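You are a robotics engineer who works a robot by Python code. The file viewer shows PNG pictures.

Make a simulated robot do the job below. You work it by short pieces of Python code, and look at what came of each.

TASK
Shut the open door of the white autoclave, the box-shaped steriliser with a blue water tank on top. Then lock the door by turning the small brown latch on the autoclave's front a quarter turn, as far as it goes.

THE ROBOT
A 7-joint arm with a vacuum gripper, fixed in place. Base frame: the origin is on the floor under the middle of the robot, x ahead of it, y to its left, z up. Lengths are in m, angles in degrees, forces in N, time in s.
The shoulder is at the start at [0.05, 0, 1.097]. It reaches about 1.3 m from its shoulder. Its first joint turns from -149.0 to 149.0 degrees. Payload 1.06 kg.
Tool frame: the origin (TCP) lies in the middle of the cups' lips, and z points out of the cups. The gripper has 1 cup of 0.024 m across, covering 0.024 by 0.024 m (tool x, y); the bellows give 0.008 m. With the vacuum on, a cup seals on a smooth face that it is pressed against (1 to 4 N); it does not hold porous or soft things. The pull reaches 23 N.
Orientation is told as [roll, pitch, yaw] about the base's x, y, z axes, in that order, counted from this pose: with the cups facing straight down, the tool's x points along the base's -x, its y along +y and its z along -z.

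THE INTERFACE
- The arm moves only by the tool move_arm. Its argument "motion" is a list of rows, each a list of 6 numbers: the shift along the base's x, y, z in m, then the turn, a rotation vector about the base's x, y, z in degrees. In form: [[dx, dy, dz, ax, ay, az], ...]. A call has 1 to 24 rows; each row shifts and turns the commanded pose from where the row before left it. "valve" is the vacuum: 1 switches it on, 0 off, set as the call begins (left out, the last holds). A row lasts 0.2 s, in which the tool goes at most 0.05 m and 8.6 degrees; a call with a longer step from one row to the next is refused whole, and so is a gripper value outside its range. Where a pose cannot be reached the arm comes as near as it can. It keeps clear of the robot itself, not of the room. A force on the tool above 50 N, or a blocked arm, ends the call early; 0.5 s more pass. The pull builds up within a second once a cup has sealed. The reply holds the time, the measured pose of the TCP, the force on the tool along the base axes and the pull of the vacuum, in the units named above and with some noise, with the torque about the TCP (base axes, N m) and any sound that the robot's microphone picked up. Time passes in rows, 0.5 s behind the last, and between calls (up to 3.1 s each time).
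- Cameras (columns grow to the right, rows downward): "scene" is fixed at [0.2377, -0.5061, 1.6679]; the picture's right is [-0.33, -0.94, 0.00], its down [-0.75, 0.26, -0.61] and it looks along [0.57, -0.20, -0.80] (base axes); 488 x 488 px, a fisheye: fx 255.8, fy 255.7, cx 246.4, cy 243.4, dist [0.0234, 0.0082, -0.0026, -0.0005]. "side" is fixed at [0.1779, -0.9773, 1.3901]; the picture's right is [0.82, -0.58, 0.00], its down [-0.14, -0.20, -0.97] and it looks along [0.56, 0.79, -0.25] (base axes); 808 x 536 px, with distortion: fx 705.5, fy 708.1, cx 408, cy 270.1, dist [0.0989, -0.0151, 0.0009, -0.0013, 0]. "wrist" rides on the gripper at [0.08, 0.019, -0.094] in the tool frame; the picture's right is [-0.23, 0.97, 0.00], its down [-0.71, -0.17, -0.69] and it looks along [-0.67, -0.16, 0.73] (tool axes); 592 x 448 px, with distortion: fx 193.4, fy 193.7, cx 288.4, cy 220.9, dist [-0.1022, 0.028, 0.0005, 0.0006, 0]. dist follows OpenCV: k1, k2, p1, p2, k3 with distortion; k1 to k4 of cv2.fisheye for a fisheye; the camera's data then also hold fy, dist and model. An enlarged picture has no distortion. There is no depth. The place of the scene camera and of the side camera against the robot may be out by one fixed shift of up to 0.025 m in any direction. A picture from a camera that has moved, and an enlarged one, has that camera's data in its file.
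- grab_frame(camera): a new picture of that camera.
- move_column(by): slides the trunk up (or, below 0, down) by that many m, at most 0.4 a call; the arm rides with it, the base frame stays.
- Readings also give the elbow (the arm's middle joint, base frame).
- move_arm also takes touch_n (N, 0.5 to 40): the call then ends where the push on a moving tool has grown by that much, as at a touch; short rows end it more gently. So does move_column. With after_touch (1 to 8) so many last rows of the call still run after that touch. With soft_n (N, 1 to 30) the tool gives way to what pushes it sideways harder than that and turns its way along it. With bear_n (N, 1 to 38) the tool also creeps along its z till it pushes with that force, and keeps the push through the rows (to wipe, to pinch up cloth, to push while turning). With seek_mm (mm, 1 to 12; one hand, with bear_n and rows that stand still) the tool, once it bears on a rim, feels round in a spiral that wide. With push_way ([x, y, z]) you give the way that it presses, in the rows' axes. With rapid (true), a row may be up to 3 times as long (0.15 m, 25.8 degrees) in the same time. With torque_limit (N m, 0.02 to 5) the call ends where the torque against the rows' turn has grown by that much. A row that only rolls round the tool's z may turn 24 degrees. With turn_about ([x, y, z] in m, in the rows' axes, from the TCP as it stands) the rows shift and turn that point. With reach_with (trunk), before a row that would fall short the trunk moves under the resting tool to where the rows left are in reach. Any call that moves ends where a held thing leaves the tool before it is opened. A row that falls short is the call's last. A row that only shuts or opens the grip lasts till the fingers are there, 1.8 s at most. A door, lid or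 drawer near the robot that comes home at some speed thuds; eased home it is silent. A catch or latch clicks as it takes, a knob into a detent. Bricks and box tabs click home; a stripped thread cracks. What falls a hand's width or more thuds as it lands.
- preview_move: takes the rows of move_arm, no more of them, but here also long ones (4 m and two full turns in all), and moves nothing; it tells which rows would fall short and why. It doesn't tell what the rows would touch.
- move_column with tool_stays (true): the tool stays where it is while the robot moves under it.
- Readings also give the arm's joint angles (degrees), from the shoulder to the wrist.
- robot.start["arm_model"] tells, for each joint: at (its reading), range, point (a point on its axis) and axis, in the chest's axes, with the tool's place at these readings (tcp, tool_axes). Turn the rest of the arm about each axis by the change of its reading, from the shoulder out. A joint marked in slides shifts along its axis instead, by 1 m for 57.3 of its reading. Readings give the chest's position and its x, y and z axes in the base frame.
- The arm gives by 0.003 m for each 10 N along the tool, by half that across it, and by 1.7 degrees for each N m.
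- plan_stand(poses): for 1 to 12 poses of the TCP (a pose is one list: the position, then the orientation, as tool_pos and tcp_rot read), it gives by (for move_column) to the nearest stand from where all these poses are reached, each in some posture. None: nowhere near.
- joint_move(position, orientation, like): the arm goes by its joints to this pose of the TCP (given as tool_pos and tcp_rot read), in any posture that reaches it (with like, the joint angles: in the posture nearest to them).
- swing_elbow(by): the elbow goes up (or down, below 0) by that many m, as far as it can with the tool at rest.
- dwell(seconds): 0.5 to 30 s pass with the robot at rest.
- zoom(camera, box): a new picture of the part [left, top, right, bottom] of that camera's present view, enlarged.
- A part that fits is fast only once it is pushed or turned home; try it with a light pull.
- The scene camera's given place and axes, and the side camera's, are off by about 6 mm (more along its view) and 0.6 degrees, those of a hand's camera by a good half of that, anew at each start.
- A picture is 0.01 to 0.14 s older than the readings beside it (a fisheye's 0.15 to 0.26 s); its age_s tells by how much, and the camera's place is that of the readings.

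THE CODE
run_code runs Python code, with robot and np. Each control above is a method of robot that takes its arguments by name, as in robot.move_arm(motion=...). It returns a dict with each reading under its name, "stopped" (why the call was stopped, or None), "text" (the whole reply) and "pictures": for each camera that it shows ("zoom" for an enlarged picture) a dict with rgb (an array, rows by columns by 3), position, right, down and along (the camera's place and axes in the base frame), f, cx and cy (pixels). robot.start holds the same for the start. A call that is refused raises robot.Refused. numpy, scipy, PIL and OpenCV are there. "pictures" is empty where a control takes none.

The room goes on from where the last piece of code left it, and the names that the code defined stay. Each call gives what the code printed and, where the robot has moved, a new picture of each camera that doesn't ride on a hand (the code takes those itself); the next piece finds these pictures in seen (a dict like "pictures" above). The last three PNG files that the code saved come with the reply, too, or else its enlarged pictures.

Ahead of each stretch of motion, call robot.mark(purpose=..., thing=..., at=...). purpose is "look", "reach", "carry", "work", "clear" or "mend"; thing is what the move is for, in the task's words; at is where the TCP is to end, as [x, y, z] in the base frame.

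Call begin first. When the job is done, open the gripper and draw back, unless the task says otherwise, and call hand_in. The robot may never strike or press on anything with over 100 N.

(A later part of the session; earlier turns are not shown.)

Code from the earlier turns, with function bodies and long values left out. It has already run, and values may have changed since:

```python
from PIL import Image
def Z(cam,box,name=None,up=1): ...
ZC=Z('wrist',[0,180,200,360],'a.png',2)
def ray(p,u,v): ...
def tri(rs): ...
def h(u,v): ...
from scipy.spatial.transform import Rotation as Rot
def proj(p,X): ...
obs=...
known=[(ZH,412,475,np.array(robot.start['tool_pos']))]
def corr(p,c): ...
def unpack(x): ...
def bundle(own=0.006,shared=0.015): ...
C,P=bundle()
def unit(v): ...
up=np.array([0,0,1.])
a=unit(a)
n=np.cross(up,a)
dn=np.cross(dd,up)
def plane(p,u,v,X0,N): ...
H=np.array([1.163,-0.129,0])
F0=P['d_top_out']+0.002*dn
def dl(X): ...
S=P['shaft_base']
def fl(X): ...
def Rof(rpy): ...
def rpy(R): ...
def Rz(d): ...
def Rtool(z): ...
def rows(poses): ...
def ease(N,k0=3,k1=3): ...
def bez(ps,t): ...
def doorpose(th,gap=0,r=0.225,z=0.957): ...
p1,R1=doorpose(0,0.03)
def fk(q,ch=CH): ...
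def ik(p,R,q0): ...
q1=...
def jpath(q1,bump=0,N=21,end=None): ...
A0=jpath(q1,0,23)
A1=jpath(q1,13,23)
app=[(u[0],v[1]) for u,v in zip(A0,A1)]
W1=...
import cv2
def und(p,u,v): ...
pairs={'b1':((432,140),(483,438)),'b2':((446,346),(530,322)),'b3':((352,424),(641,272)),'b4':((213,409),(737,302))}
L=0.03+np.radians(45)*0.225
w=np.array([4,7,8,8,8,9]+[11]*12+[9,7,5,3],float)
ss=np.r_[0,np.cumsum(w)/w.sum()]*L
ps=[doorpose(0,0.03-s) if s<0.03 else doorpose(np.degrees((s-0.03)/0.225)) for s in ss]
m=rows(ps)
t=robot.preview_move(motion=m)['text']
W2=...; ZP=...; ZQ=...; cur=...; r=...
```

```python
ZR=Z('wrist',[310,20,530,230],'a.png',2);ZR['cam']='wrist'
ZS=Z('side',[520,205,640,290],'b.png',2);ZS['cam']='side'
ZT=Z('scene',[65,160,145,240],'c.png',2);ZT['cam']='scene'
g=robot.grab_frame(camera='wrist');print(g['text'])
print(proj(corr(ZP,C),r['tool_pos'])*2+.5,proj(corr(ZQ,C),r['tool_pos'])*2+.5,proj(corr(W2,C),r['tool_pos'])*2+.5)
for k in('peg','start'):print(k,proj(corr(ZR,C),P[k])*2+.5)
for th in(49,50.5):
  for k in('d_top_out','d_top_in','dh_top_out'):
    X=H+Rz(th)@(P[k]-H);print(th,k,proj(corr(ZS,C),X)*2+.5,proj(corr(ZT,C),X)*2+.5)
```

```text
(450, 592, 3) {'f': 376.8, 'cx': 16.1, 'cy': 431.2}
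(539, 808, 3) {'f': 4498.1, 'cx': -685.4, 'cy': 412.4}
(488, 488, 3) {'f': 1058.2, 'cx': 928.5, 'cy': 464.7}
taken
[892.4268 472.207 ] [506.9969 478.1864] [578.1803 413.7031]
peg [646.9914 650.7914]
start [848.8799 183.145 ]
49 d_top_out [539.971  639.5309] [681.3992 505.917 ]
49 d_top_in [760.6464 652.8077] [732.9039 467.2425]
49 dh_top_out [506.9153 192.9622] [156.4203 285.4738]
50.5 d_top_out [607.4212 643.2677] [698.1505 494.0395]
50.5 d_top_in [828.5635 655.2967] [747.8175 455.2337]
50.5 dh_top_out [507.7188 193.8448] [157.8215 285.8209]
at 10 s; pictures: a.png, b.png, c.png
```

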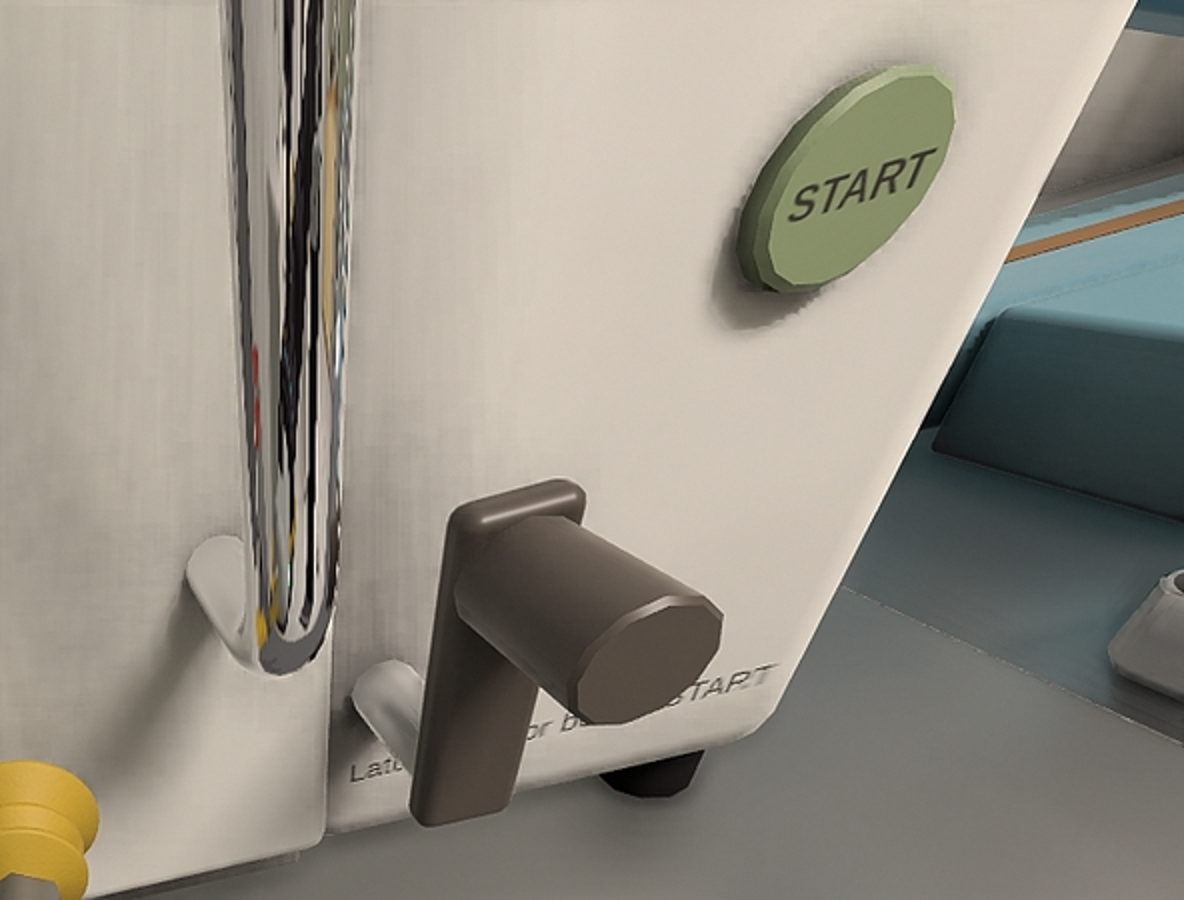

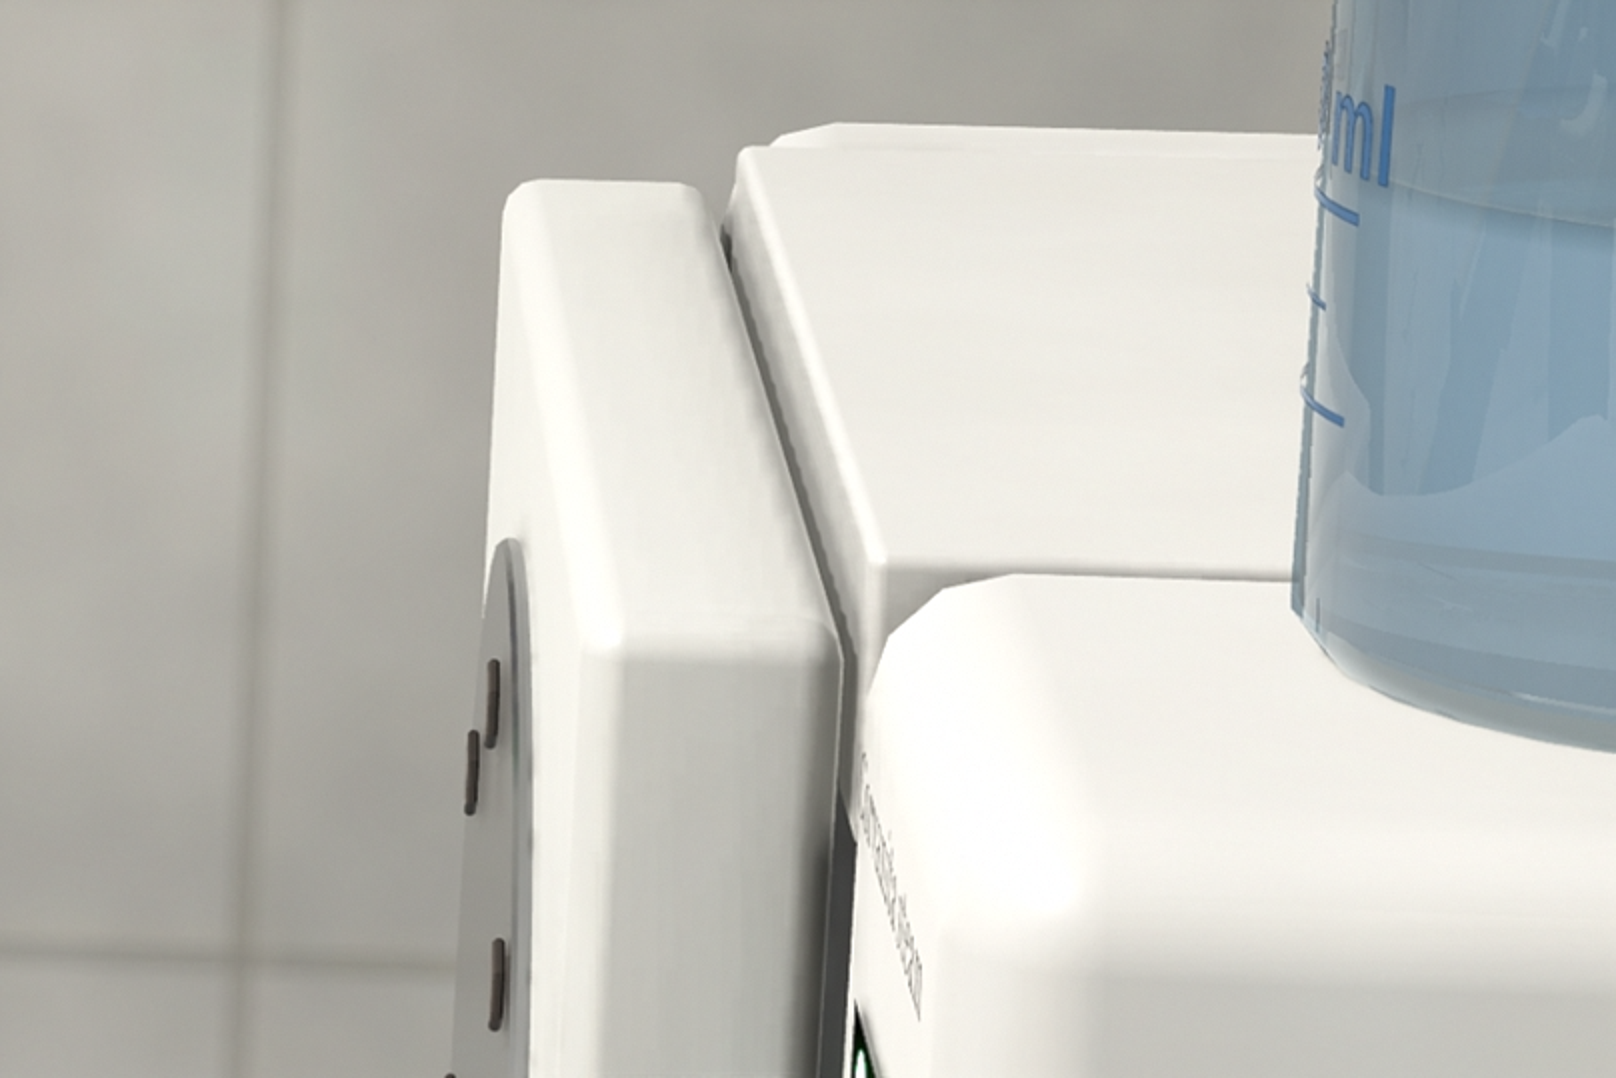

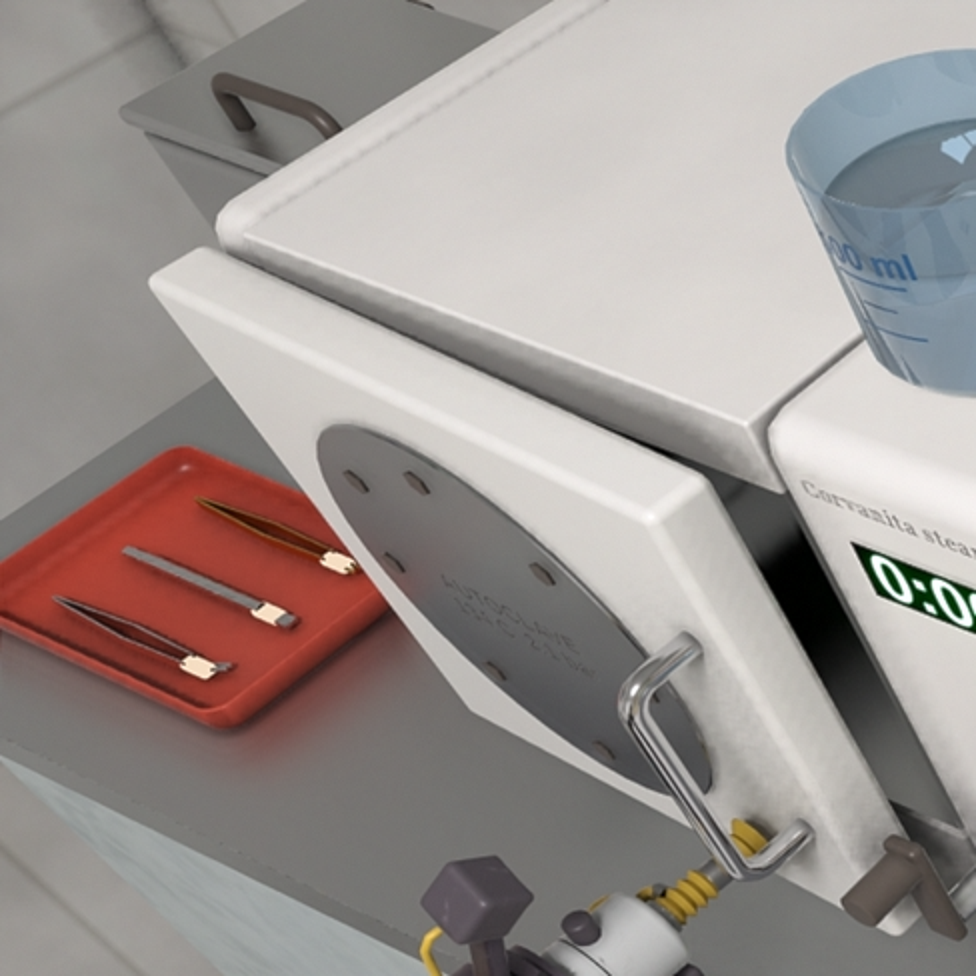

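```python
r=robot.dwell(seconds=0.5);print(r['text'])
ZS=Z('side',[520,205,640,290],'b.png',1);ZS['cam']='side'
ZT=Z('scene',[65,160,145,240],'c.png',2);ZT['cam']='scene'
ZR2=Z('wrist',[310,20,530,230],'a.png',2);ZR2['cam']='wrist'
```

```text
time: 10.7
tool_pos: [0.9719, -0.2521, 0.956]
tcp_rot: [49.0, 89.9, 179.1]
wrist_force: [0.0, 0.0, 0.1]
mean force: [0.1, 0.08, -0.38]
torque: [0.01, 0.01, 0.0]
pull: 0.0
joint angles: [7.4, 80.1, 11.1, 8.2, -100.5, -43.4, -75.7]
elbow: [0.7523, -0.0922, 0.972]
trunk travel left (down, up): [-0.592, 0.118]
chest position: [-0.0014, 0.0006, 1.0963]
chest axes: [[1.0, 0.0, 0.0], [0.0, 1.0, 0.0], [0.0, 0.0, 1.0]]
(539, 808, 3) {'f': 4498.1, 'cx': -685.4, 'cy': 412.4}
(488, 488, 3) {'f': 1058.2, 'cx': 928.5, 'cy': 464.7}
(450, 592, 3) {'f': 376.8, 'cx': 16.1, 'cy': 431.2}
at 11 s; pictures: scene, side, b.png, c.png, a.png
```

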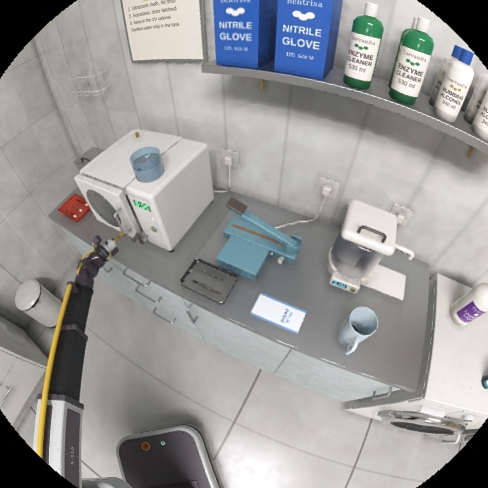

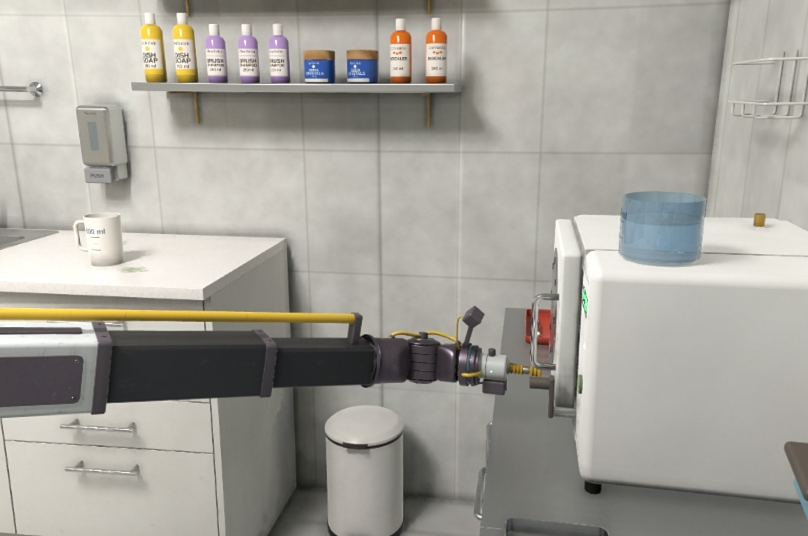

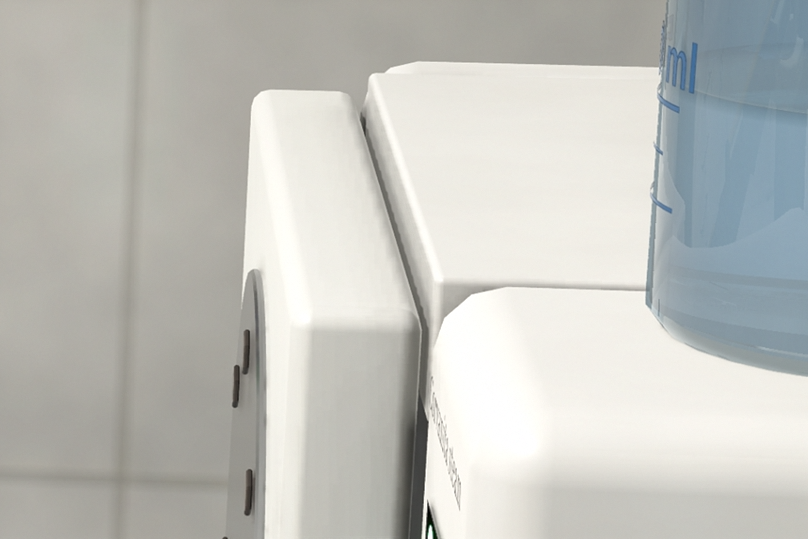

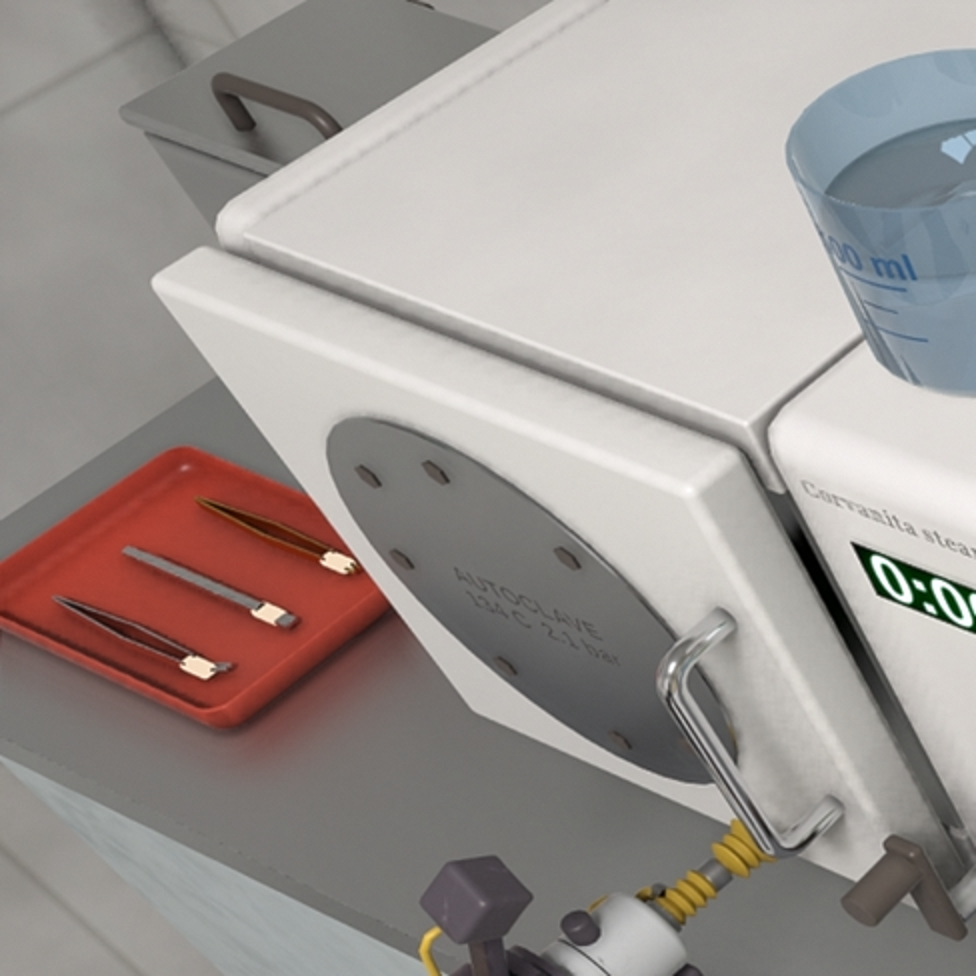

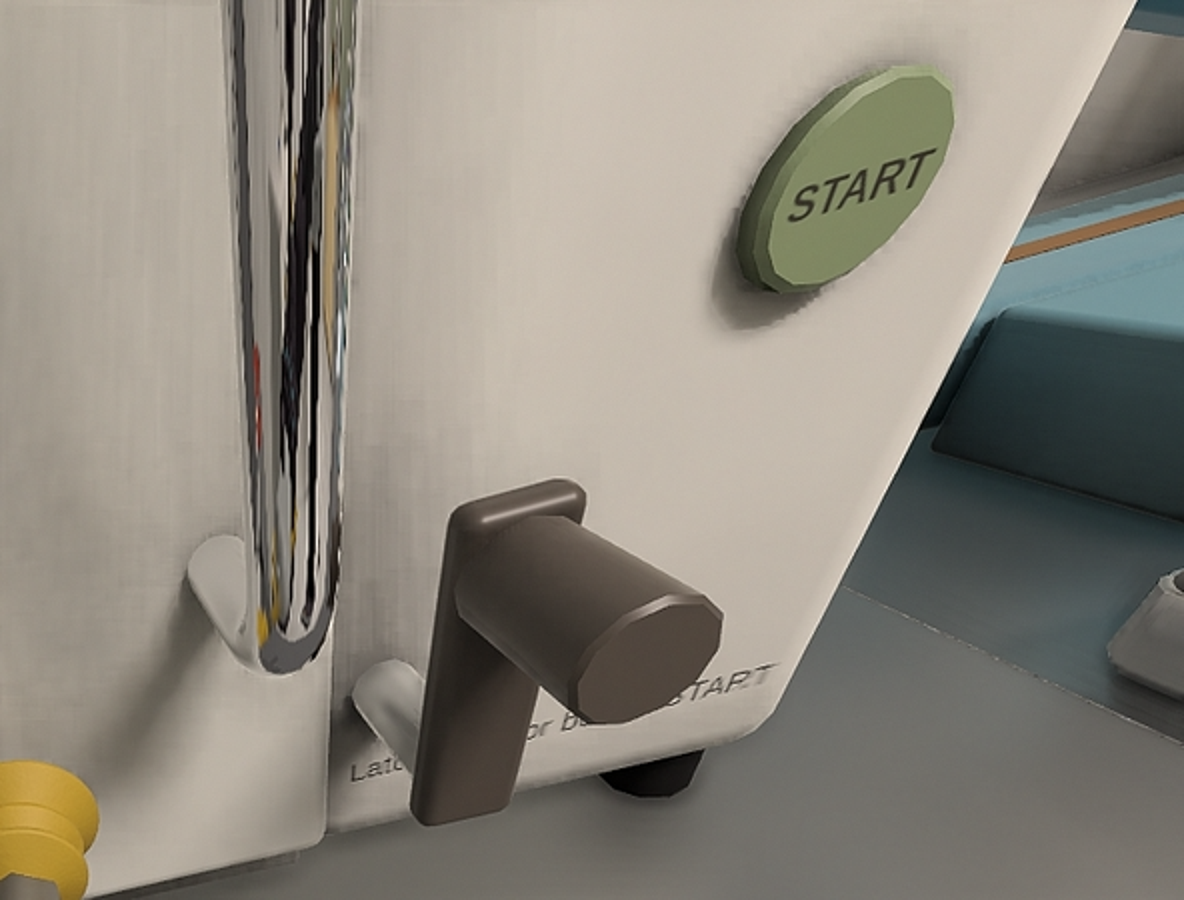

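```python
obs['peg'].append((ZR2,*h(649,664)));obs['start'].append((ZR2,*h(860,186)))
obs['shaft_base'].append((ZR2,*h(387,690)))
obs['hfoot']=[(ZR2,*h(222,566)),(ZP,*h(1004,440)),(ZT,*h(832,812))]
known+= [(ZP,*h(896,472),np.array(r['tool_pos']))]
# cup rim in the wrist picture
Rm=Rof(r['tcp_rot']);tp=np.array(r['tool_pos'])
rim=np.array([proj(corr(ZR2,C),tp+0.012*(np.cos(t)*Rm[:,0]+np.sin(t)*Rm[:,1]))*2+.5 for t in np.linspace(0,6.3,60)]);print('rim',rim.min(0),rim.max(0),proj(corr(ZR2,C),tp)*2+.5)
C,P=bundle()
for k in('peg','start','shaft_base','hfoot','top_fl','top_fr'): print(k,P[k],fl(P[k]),[np.round((proj(corr(p,C),P[k])-[u,v])/p['f']*1000,1).tolist() for p,u,v in obs[k]])
rim=np.array([proj(corr(ZR2,C),tp+0.012*(np.cos(t)*Rm[:,0]+np.sin(t)*Rm[:,1]))*2+.5 for t in np.linspace(0,6.3,60)]);print('rim',rim.min(0),rim.max(0))
print(fl(tp),fl(cur[0]))
```

```text
rim [-37.9164 747.1567] [106.3463 859.0186] [ 34.2419 806.7904]
cost 17.95792798517583 {'scene': (array([ 0.0157, -0.0047,  0.0024]), array([-0.1492,  0.0969, -0.1364])), 'side': (array([ 0.0117, -0.0057, -0.0002]), array([ 0.0337,  0.1343, -0.4796])), 'wrist': (array([ 0.0019,  0.0001, -0.0005]), array([-0.6482,  0.0297,  0.1199]))}
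peg [ 0.901  -0.2966  0.9705] [0.0003 0.0688 0.9705] [[0.3, -0.3], [0.0, 1.2], [0.1, -0.3], [-0.0, -0.2]]
start [ 0.9014 -0.3865  0.9993] [-0.0633  0.0053  0.9993] [[0.1, -2.5], [0.0, 0.9], [0.2, -0.0], [-0.2, -0.4]]
shaft_base [ 0.9485 -0.3444  0.9265] [-0.0002  0.0014  0.9265] [[0.1, -0.7], [-1.2, 0.7], [-0.1, -0.1]]
hfoot [ 0.9572 -0.2928  0.9799] [0.0426 0.0315 0.9799] [[0.1, 0.2], [-0.5, -0.1], [0.2, -3.9]]
top_fl [ 1.1495 -0.1478  1.1689] [ 0.2809 -0.0032  1.1689] [[-0.3, -1.1], [-0.2, -1.6], [-0.1, 0.4]]
top_fr [ 0.9649 -0.3334  1.1689] [ 0.0191 -0.0025  1.1689] [[-0.2, 0.9], [0.9, -0.6]]
rim [-46.7014 752.7324] [ 98.7358 864.546 ]
[0.0818 0.0497 0.956 ] [0.0825 0.0499 0.957 ]
at 11 s; pictures: none, as the robot has not moved
```

```python
def F(aa,nn,z): return np.array([S[0],S[1],0])+a*aa+n*nn+up*z
RL=Rtool(-n);ZAX=0.9265
def lp(ph,rr=0.044,nn=0.0465): return F(rr*np.sin(np.radians(ph)),nn,ZAX+rr*np.cos(np.radians(ph)))
e=fl(lp(-41));s0=fl(cur[0])
cp=[s0,[0.06,0.10,0.958],[e[0],0.105,e[2]],[e[0]-0.003,0.095,e[2]],[e[0],0.07,e[2]]]
dense=np.array([bez(cp,t) for t in np.linspace(0,1,200)]+[[e[0],v,e[2]] for v in np.linspace(0.0699,e[1],40)])
sl=np.r_[0,np.cumsum(np.linalg.norm(np.diff(dense,axis=0),axis=1))]
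w=np.array([8,16,22,22,22,20,16,14,12,10,8,4.]);tt=np.r_[0,np.cumsum(w)/w.sum()]
pts=np.array([[np.interp(t*sl[-1],sl,dense[:,i]) for i in range(3)] for t in tt]);print(pts)
clr=np.hypot(np.maximum(0,np.hypot(dense[:,0],dense[:,2]-0.9705)-0.021),np.maximum(0,dense[:,1]-0.069));print('min clearance',clr.min())
rv=Rot.from_matrix(RL@cur[1].T).as_rotvec()
ps=[(F(*p),Rot.from_rotvec(rv*min(1,t/0.7)).as_matrix()@cur[1]) for p,t in zip(pts,tt)]
m=rows(ps);t=robot.preview_move(motion=m+rows([ps[-1]]+[(lp(x),RL) for x in(-20,0,20,40,65)]))['text'];print(t)
if t.startswith('every') and clr.min()>0.008:
    robot.mark(purpose='reach',thing='small brown latch',at=ps[-1][0].tolist())
    r=robot.move_arm(motion=m);print(r['text']);cur=ps[-1];print(fl(cur[0]),fl(np.array(r['tool_pos'])))
    ZU=Z('wrist',[170,100,370,260],'a.png',2);ZU['cam']='wrist'
    ZP=Z('side',[440,310,620,450],'b.png',1);ZP['cam']='side'
    ZQ=Z('scene',[110,210,165,265],'c.png',1);ZQ['cam']='scene'
```

```text
[[ 0.0825  0.0499  0.957 ]
 [ 0.0788  0.0567  0.9571]
 [ 0.0687  0.0686  0.9575]
 [ 0.0514  0.081   0.9579]
 [ 0.0317  0.0895  0.9584]
 [ 0.011   0.0945  0.9589]
 [-0.0085  0.0955  0.9593]
 [-0.0233  0.0912  0.9596]
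 [-0.0294  0.0796  0.9597]
 [-0.0289  0.0679  0.9597]
 [-0.0289  0.0582  0.9597]
 [-0.0289  0.0504  0.9597]
 [-0.0289  0.0465  0.9597]]
min clearance 0.009818249550833158
every row is in reach
time: 13.4
tool_pos: [0.897, -0.3336, 0.9591]
tcp_rot: [31.4, 89.9, 166.7]
wrist_force: [0.1, -1.4, 0.5]
torque: [0.04, 0.0, 0.06]
pull: 0.0
joint angles: [15.6, 79.4, 9.1, 6.4, -108.2, -30.7, -69.0]
elbow: [0.6652, -0.1745, 0.9755]
joints allow a turn about the tool's z of: [240.0, -100.0]
trunk travel left (down, up): [-0.592, 0.118]
chest position: [-0.0013, 0.0005, 1.0963]
chest axes: [[1.0, 0.0, -0.0001], [0.0, 1.0, 0.0001], [0.0001, -0.0001, 1.0]]
[-0.0289  0.0465  0.9597] [-0.0288  0.0456  0.9591]
(450, 592, 3) {'f': 510.7, 'cx': 350.3, 'cy': 342.9}
(539, 808, 3) {'f': 2741.7, 'cx': -66.6, 'cy': -153.0}
(488, 488, 3) {'f': 1820.5, 'cx': 1078.8, 'cy': 290.3}
at 13 s; pictures: scene, side, a.png, b.png, c.png
```

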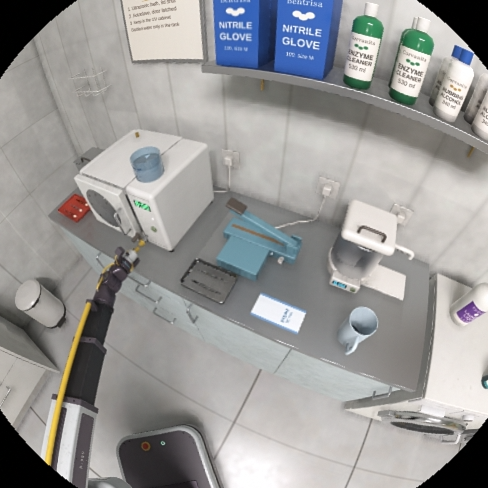

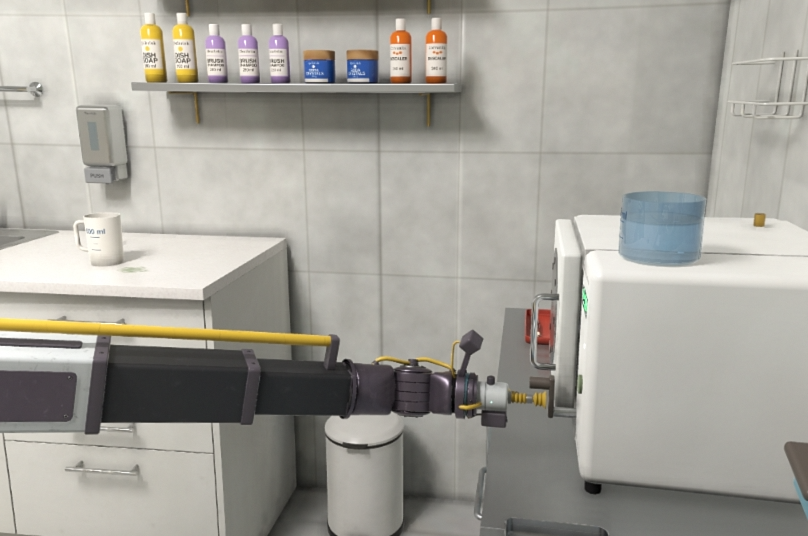

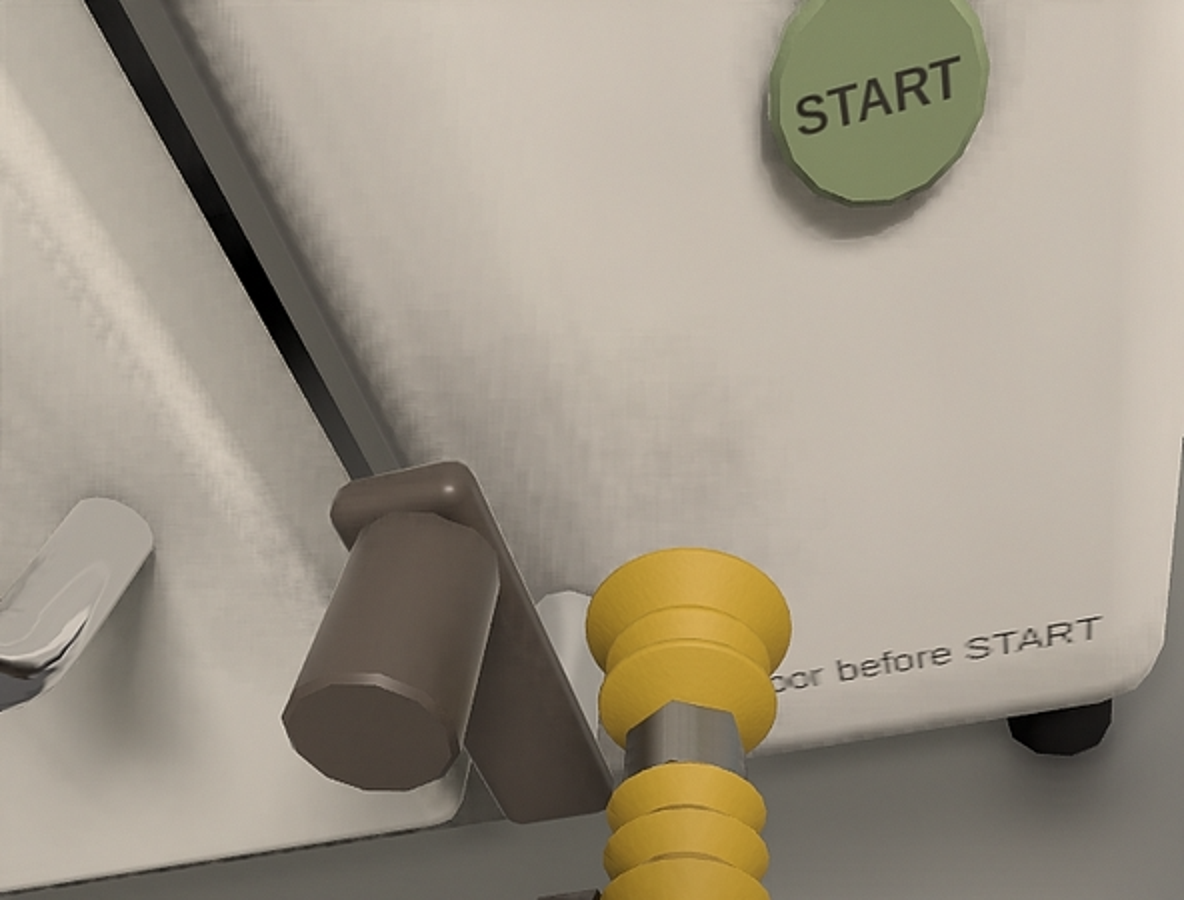

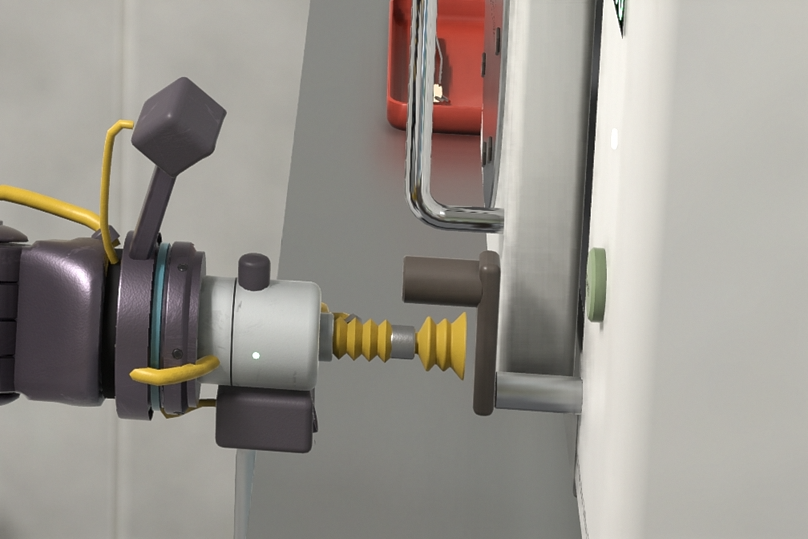

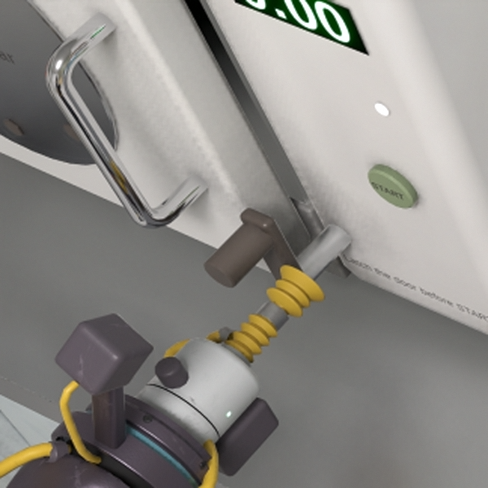

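```python
print(proj(corr(ZU,C),P['peg'])*2+.5)
phs=np.r_[np.linspace(-41,54,20),57,59.5,61.5,63,64.5]
rad=lambda ph: 0.044-0.0015*np.exp(-((ph-36)/20)**2)
ps=[cur]+[(lp(ph,rad(ph))+up*0.0006,RL) for ph in phs[1:]]
robot.mark(purpose='work',thing='small brown latch',at=ps[-1][0].tolist())
r=robot.move_arm(motion=rows(ps),touch_n=8);print(r['text'])
def show():
    global ZU,ZP,ZQ
    x=fl(np.array(r['tool_pos']));f=np.array(r['wrist_force']);print(x,'phi',np.degrees(np.arctan2(x[0],x[2]-ZAX)),'f',f@a,f@n,f[2])
    ZU=Z('wrist',[190,120,390,280],'a.png',2);ZU['cam']='wrist'
    ZP=Z('side',[490,345,610,435],'b.png',1);ZP['cam']='side'
    ZQ=Z('scene',[110,210,165,265],'c.png',2);ZQ['cam']='scene'
show()
```

```text
[362.253  742.1381]
time: 18.5
tool_pos: [0.9455, -0.2844, 0.9459]
tcp_rot: [47.8, 89.9, -177.0]
wrist_force: [-1.5, -0.5, 1.0]
torque: [0.0, 0.02, -0.04]
pull: 0.0
joint angles: [11.1, 78.9, 10.1, 7.4, -106.1, -35.1, -70.6]
elbow: [0.7097, -0.1292, 0.9658]
joints allow a turn about the tool's z of: [240.0, -100.0]
trunk travel left (down, up): [-0.592, 0.118]
chest position: [-0.0016, 0.0006, 1.0963]
chest axes: [[1.0, -0.0002, 0.0002], [0.0002, 1.0, 0.0], [-0.0002, 0.0, 1.0]]
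[0.0403 0.0457 0.9459] phi 64.30002107799945 f -1.4102893087937485 0.7149014376136407 1.0
(450, 592, 3) {'f': 520.3, 'cx': 291.7, 'cy': 285.8}
(539, 808, 3) {'f': 4257.8, 'cx': -446.8, 'cy': -446.2}
(488, 488, 3) {'f': 1820.5, 'cx': 1078.8, 'cy': 290.3}
at 19 s; pictures: scene, side, a.png, b.png, c.png
```

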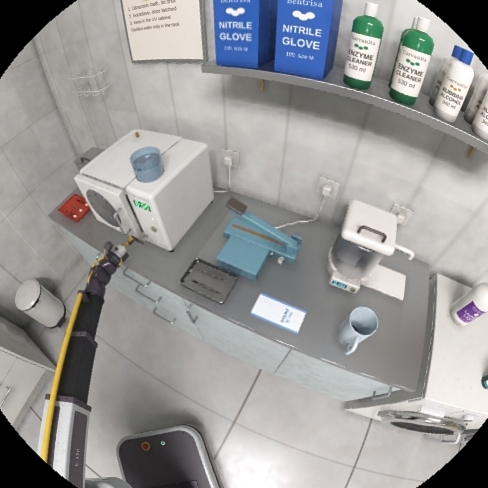

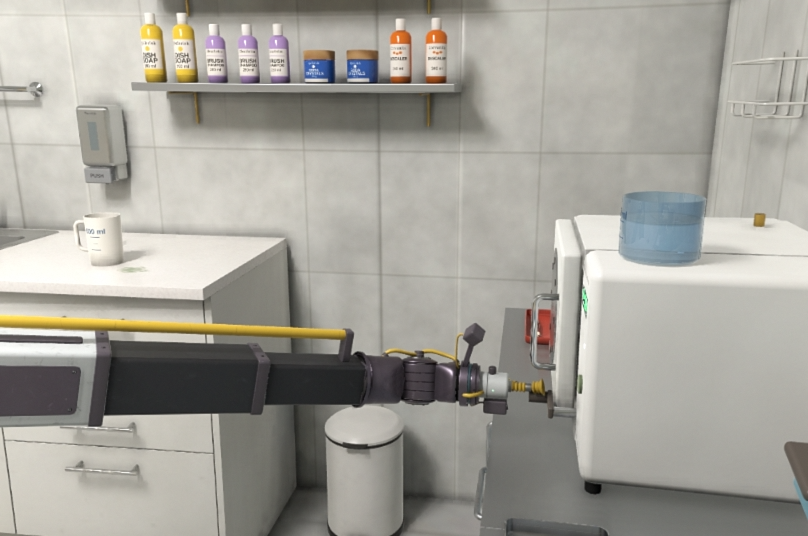

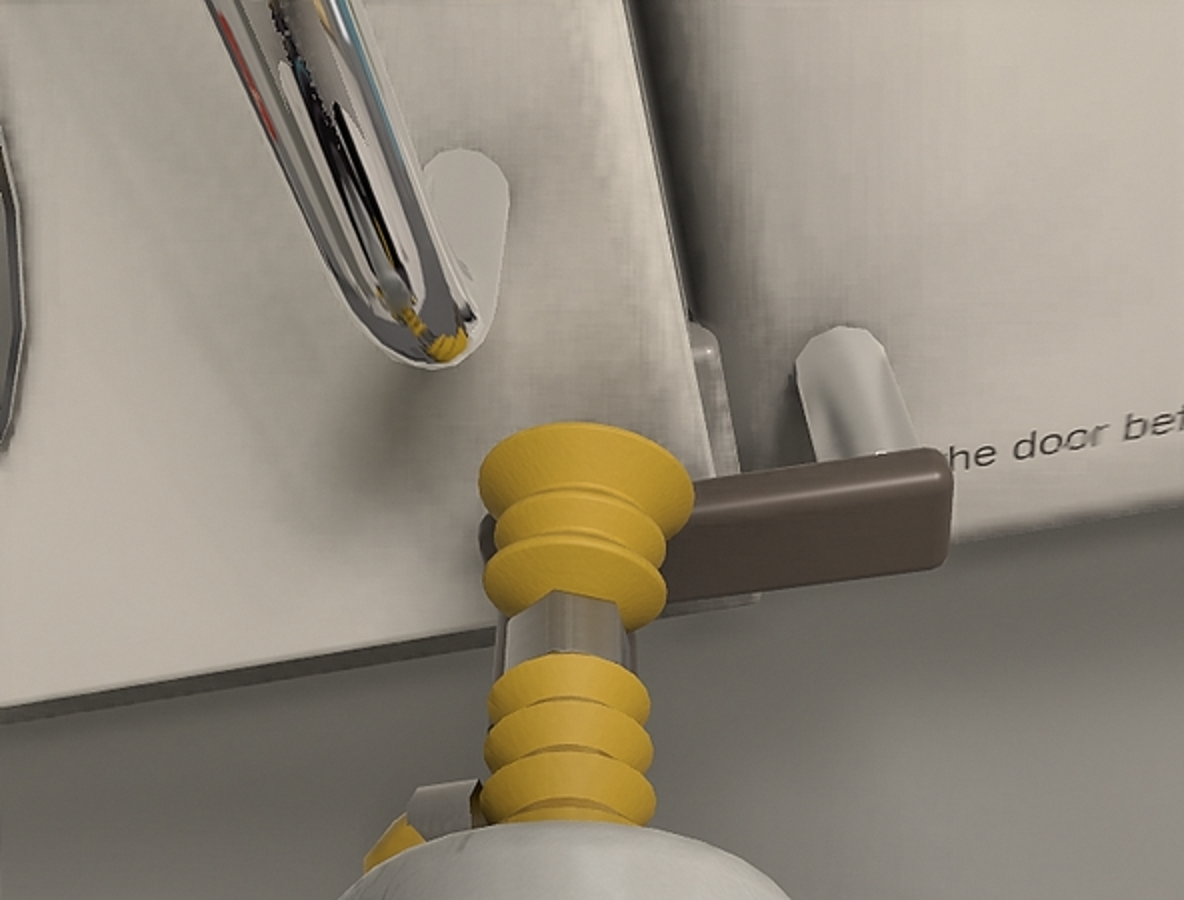

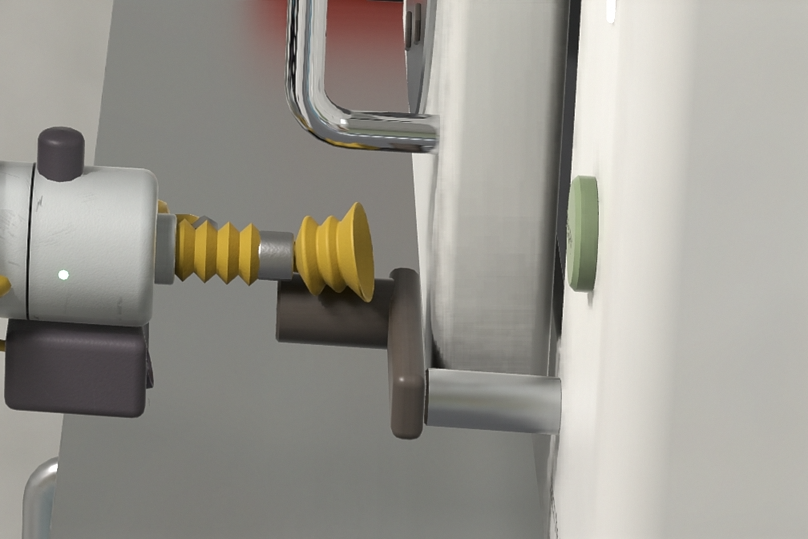

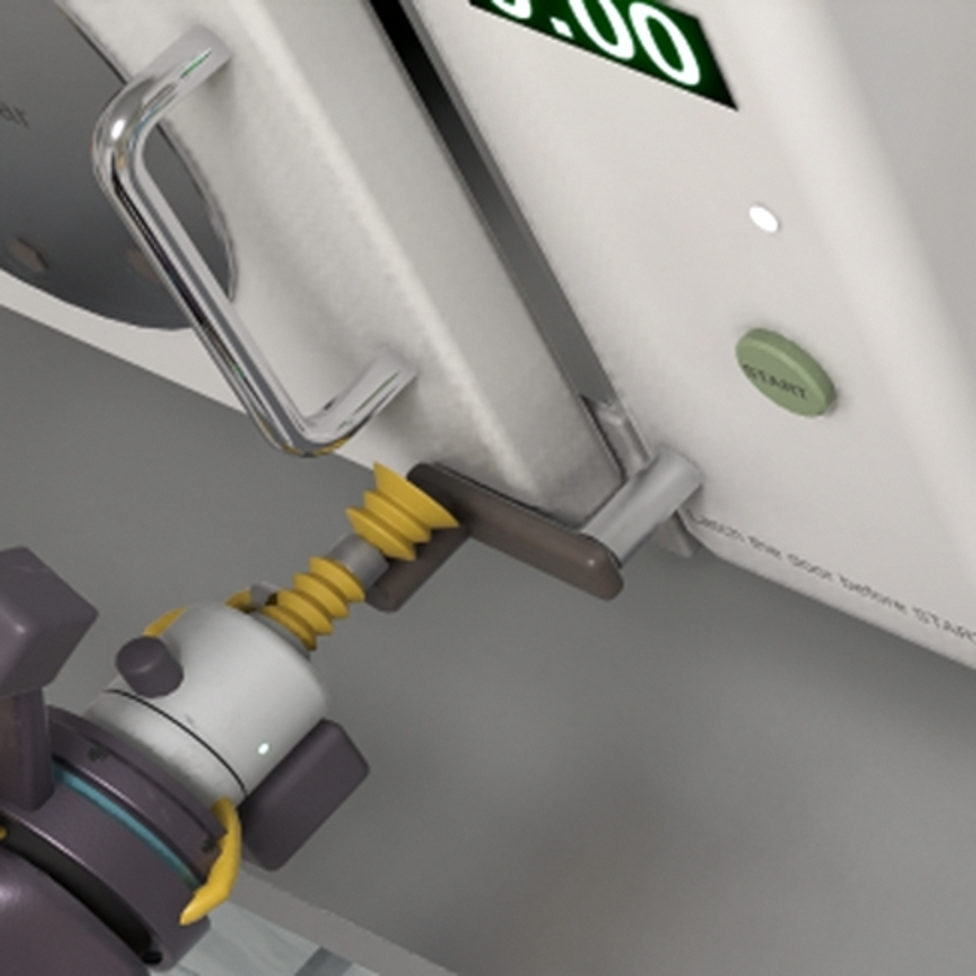

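```python
def ang(p,uv1,uv2,nn):
    A=fl(plane(p,*uv1,F(0,nn,0),n));B=fl(plane(p,*uv2,F(0,nn,0),n));d=B-A;return np.degrees(np.arctan2(d[0],d[2])),A,B
print('lower edge',ang(ZU,h(930,569),h(672,601),0.039))
print('upper edge',ang(ZU,h(920,448),h(700,479),0.033))
print('door bottom',ang(ZU,h(490,627),h(2,706),0.030))
for ph in(85,87,90,92):
    c=lp(ph,0.044,0.069);print(ph,proj(corr(ZP,C),c+up*0.0093),proj(corr(ZP,C),c-up*0.0093))
ZP0=ZP;ZQ0=ZQ
```

```text
lower edge (np.float64(86.57290535129424), array([-0.0052,  0.039 ,  0.9166]), array([0.0302, 0.039 , 0.9187]))
upper edge (np.float64(86.79358456755128), array([-0.0055,  0.033 ,  0.933 ]), array([0.0232, 0.033 , 0.9346]))
door bottom (np.float64(89.56970726646897), array([0.0602, 0.03  , 0.9105]), array([0.1468, 0.03  , 0.9111]))
85 [277.0548 268.1362] [274.1779 334.8902]
87 [276.8148 273.4864] [273.9402 340.1887]
90 [276.4565 281.6792] [273.585 348.309]
92 [276.219 287.244] [273.3494 353.8289]
at 19 s; pictures: none, as the robot has not moved
```

```python
ps=[cur]+[(lp(ph)+up*0.0006,RL) for ph in np.linspace(64.5,71.5,7)[1:]]
robot.mark(purpose='work',thing='small brown latch',at=ps[-1][0].tolist())
r=robot.move_arm(motion=rows(ps),touch_n=4);print(r['text'],r['stopped'])
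show()
```

```text
Traceback (most recent call last):
  File "code21", line 4, in <module>
    r=robot.move_arm(motion=rows(ps),touch_n=4);print(r['text'],r['stopped'])
Refused: row 1 steps farther than a row can; nothing moved
at 19 s; pictures: scene, side
```

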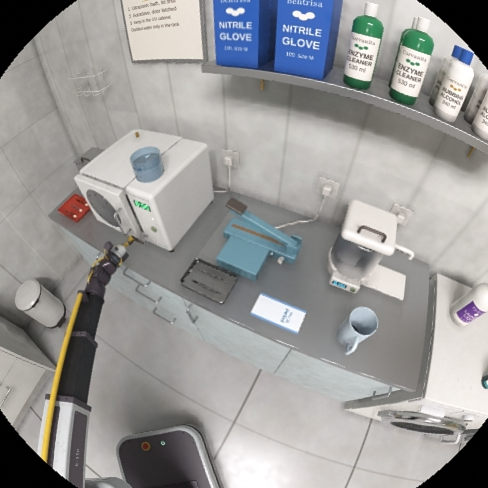

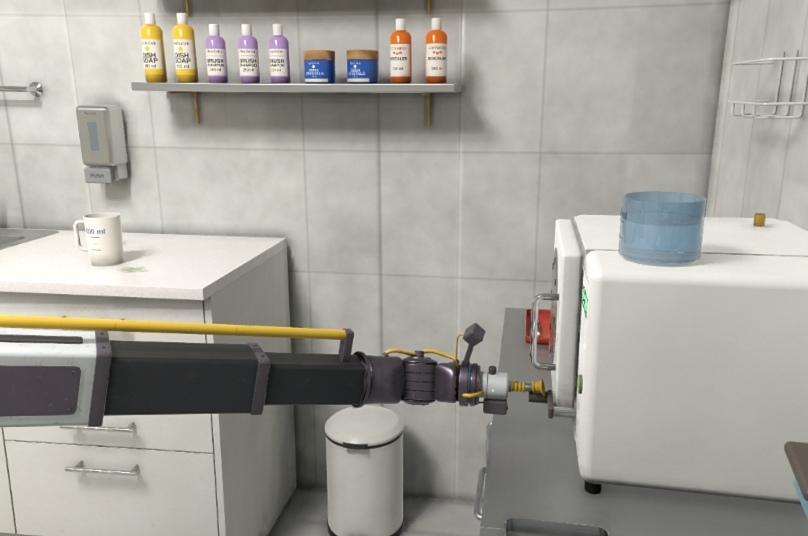

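```python
ps=[(lp(ph)+up*0.0006,RL) for ph in np.linspace(64.5,71.5,7)]
m=rows(ps);print(np.array(m))
assert np.linalg.norm(ps[0][0]-r['tool_pos'])<0.003
robot.mark(purpose='work',thing='small brown latch',at=ps[-1][0].tolist())
r=robot.move_arm(motion=m,touch_n=4);print(r['text'],r['stopped'])
show()
```

```text
[[ 0.0003  0.0003 -0.0008  0.      0.      0.    ]
 [ 0.0003  0.0003 -0.0008  0.      0.      0.    ]
 [ 0.0002  0.0002 -0.0008  0.      0.      0.    ]
 [ 0.0002  0.0002 -0.0008  0.      0.      0.    ]
 [ 0.0002  0.0002 -0.0008  0.      0.      0.    ]
 [ 0.0002  0.0002 -0.0008  0.      0.      0.    ]]
time: 20.1
tool_pos: [0.946, -0.2841, 0.9439]
tcp_rot: [41.5, 89.9, 176.9]
wrist_force: [-0.9, -0.8, 1.2]
torque: [-0.05, 0.03, -0.01]
pull: 0.0
joint angles: [11.1, 78.8, 10.1, 7.5, -106.2, -35.1, -70.5]
elbow: [0.7127, -0.1276, 0.9663]
joints allow a turn about the tool's z of: [240.0, -100.0]
trunk travel left (down, up): [-0.592, 0.118]
chest position: [-0.0015, 0.0006, 1.0963]
chest axes: [[1.0, 0.0, 0.0001], [0.0, 1.0, 0.0], [-0.0001, 0.0, 1.0]]
stopped in row 5: the force on the tool changed by as much as was asked; the commanded pose now lies on the row's line, as far along as the tool got stopped in row 5: the force on the tool changed by as much as was asked; the commanded pose now lies on the row's line, as far along as the tool got
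[0.0409 0.0456 0.9439] phi 66.94120322960633 f -1.2016729474397163 0.07734421369142394 1.2
(450, 592, 3) {'f': 520.3, 'cx': 291.7, 'cy': 285.8}
(539, 808, 3) {'f': 4257.8, 'cx': -446.8, 'cy': -446.2}
(488, 488, 3) {'f': 1820.5, 'cx': 1078.8, 'cy': 290.3}
at 20 s; pictures: scene, side, a.png, b.png, c.png
```

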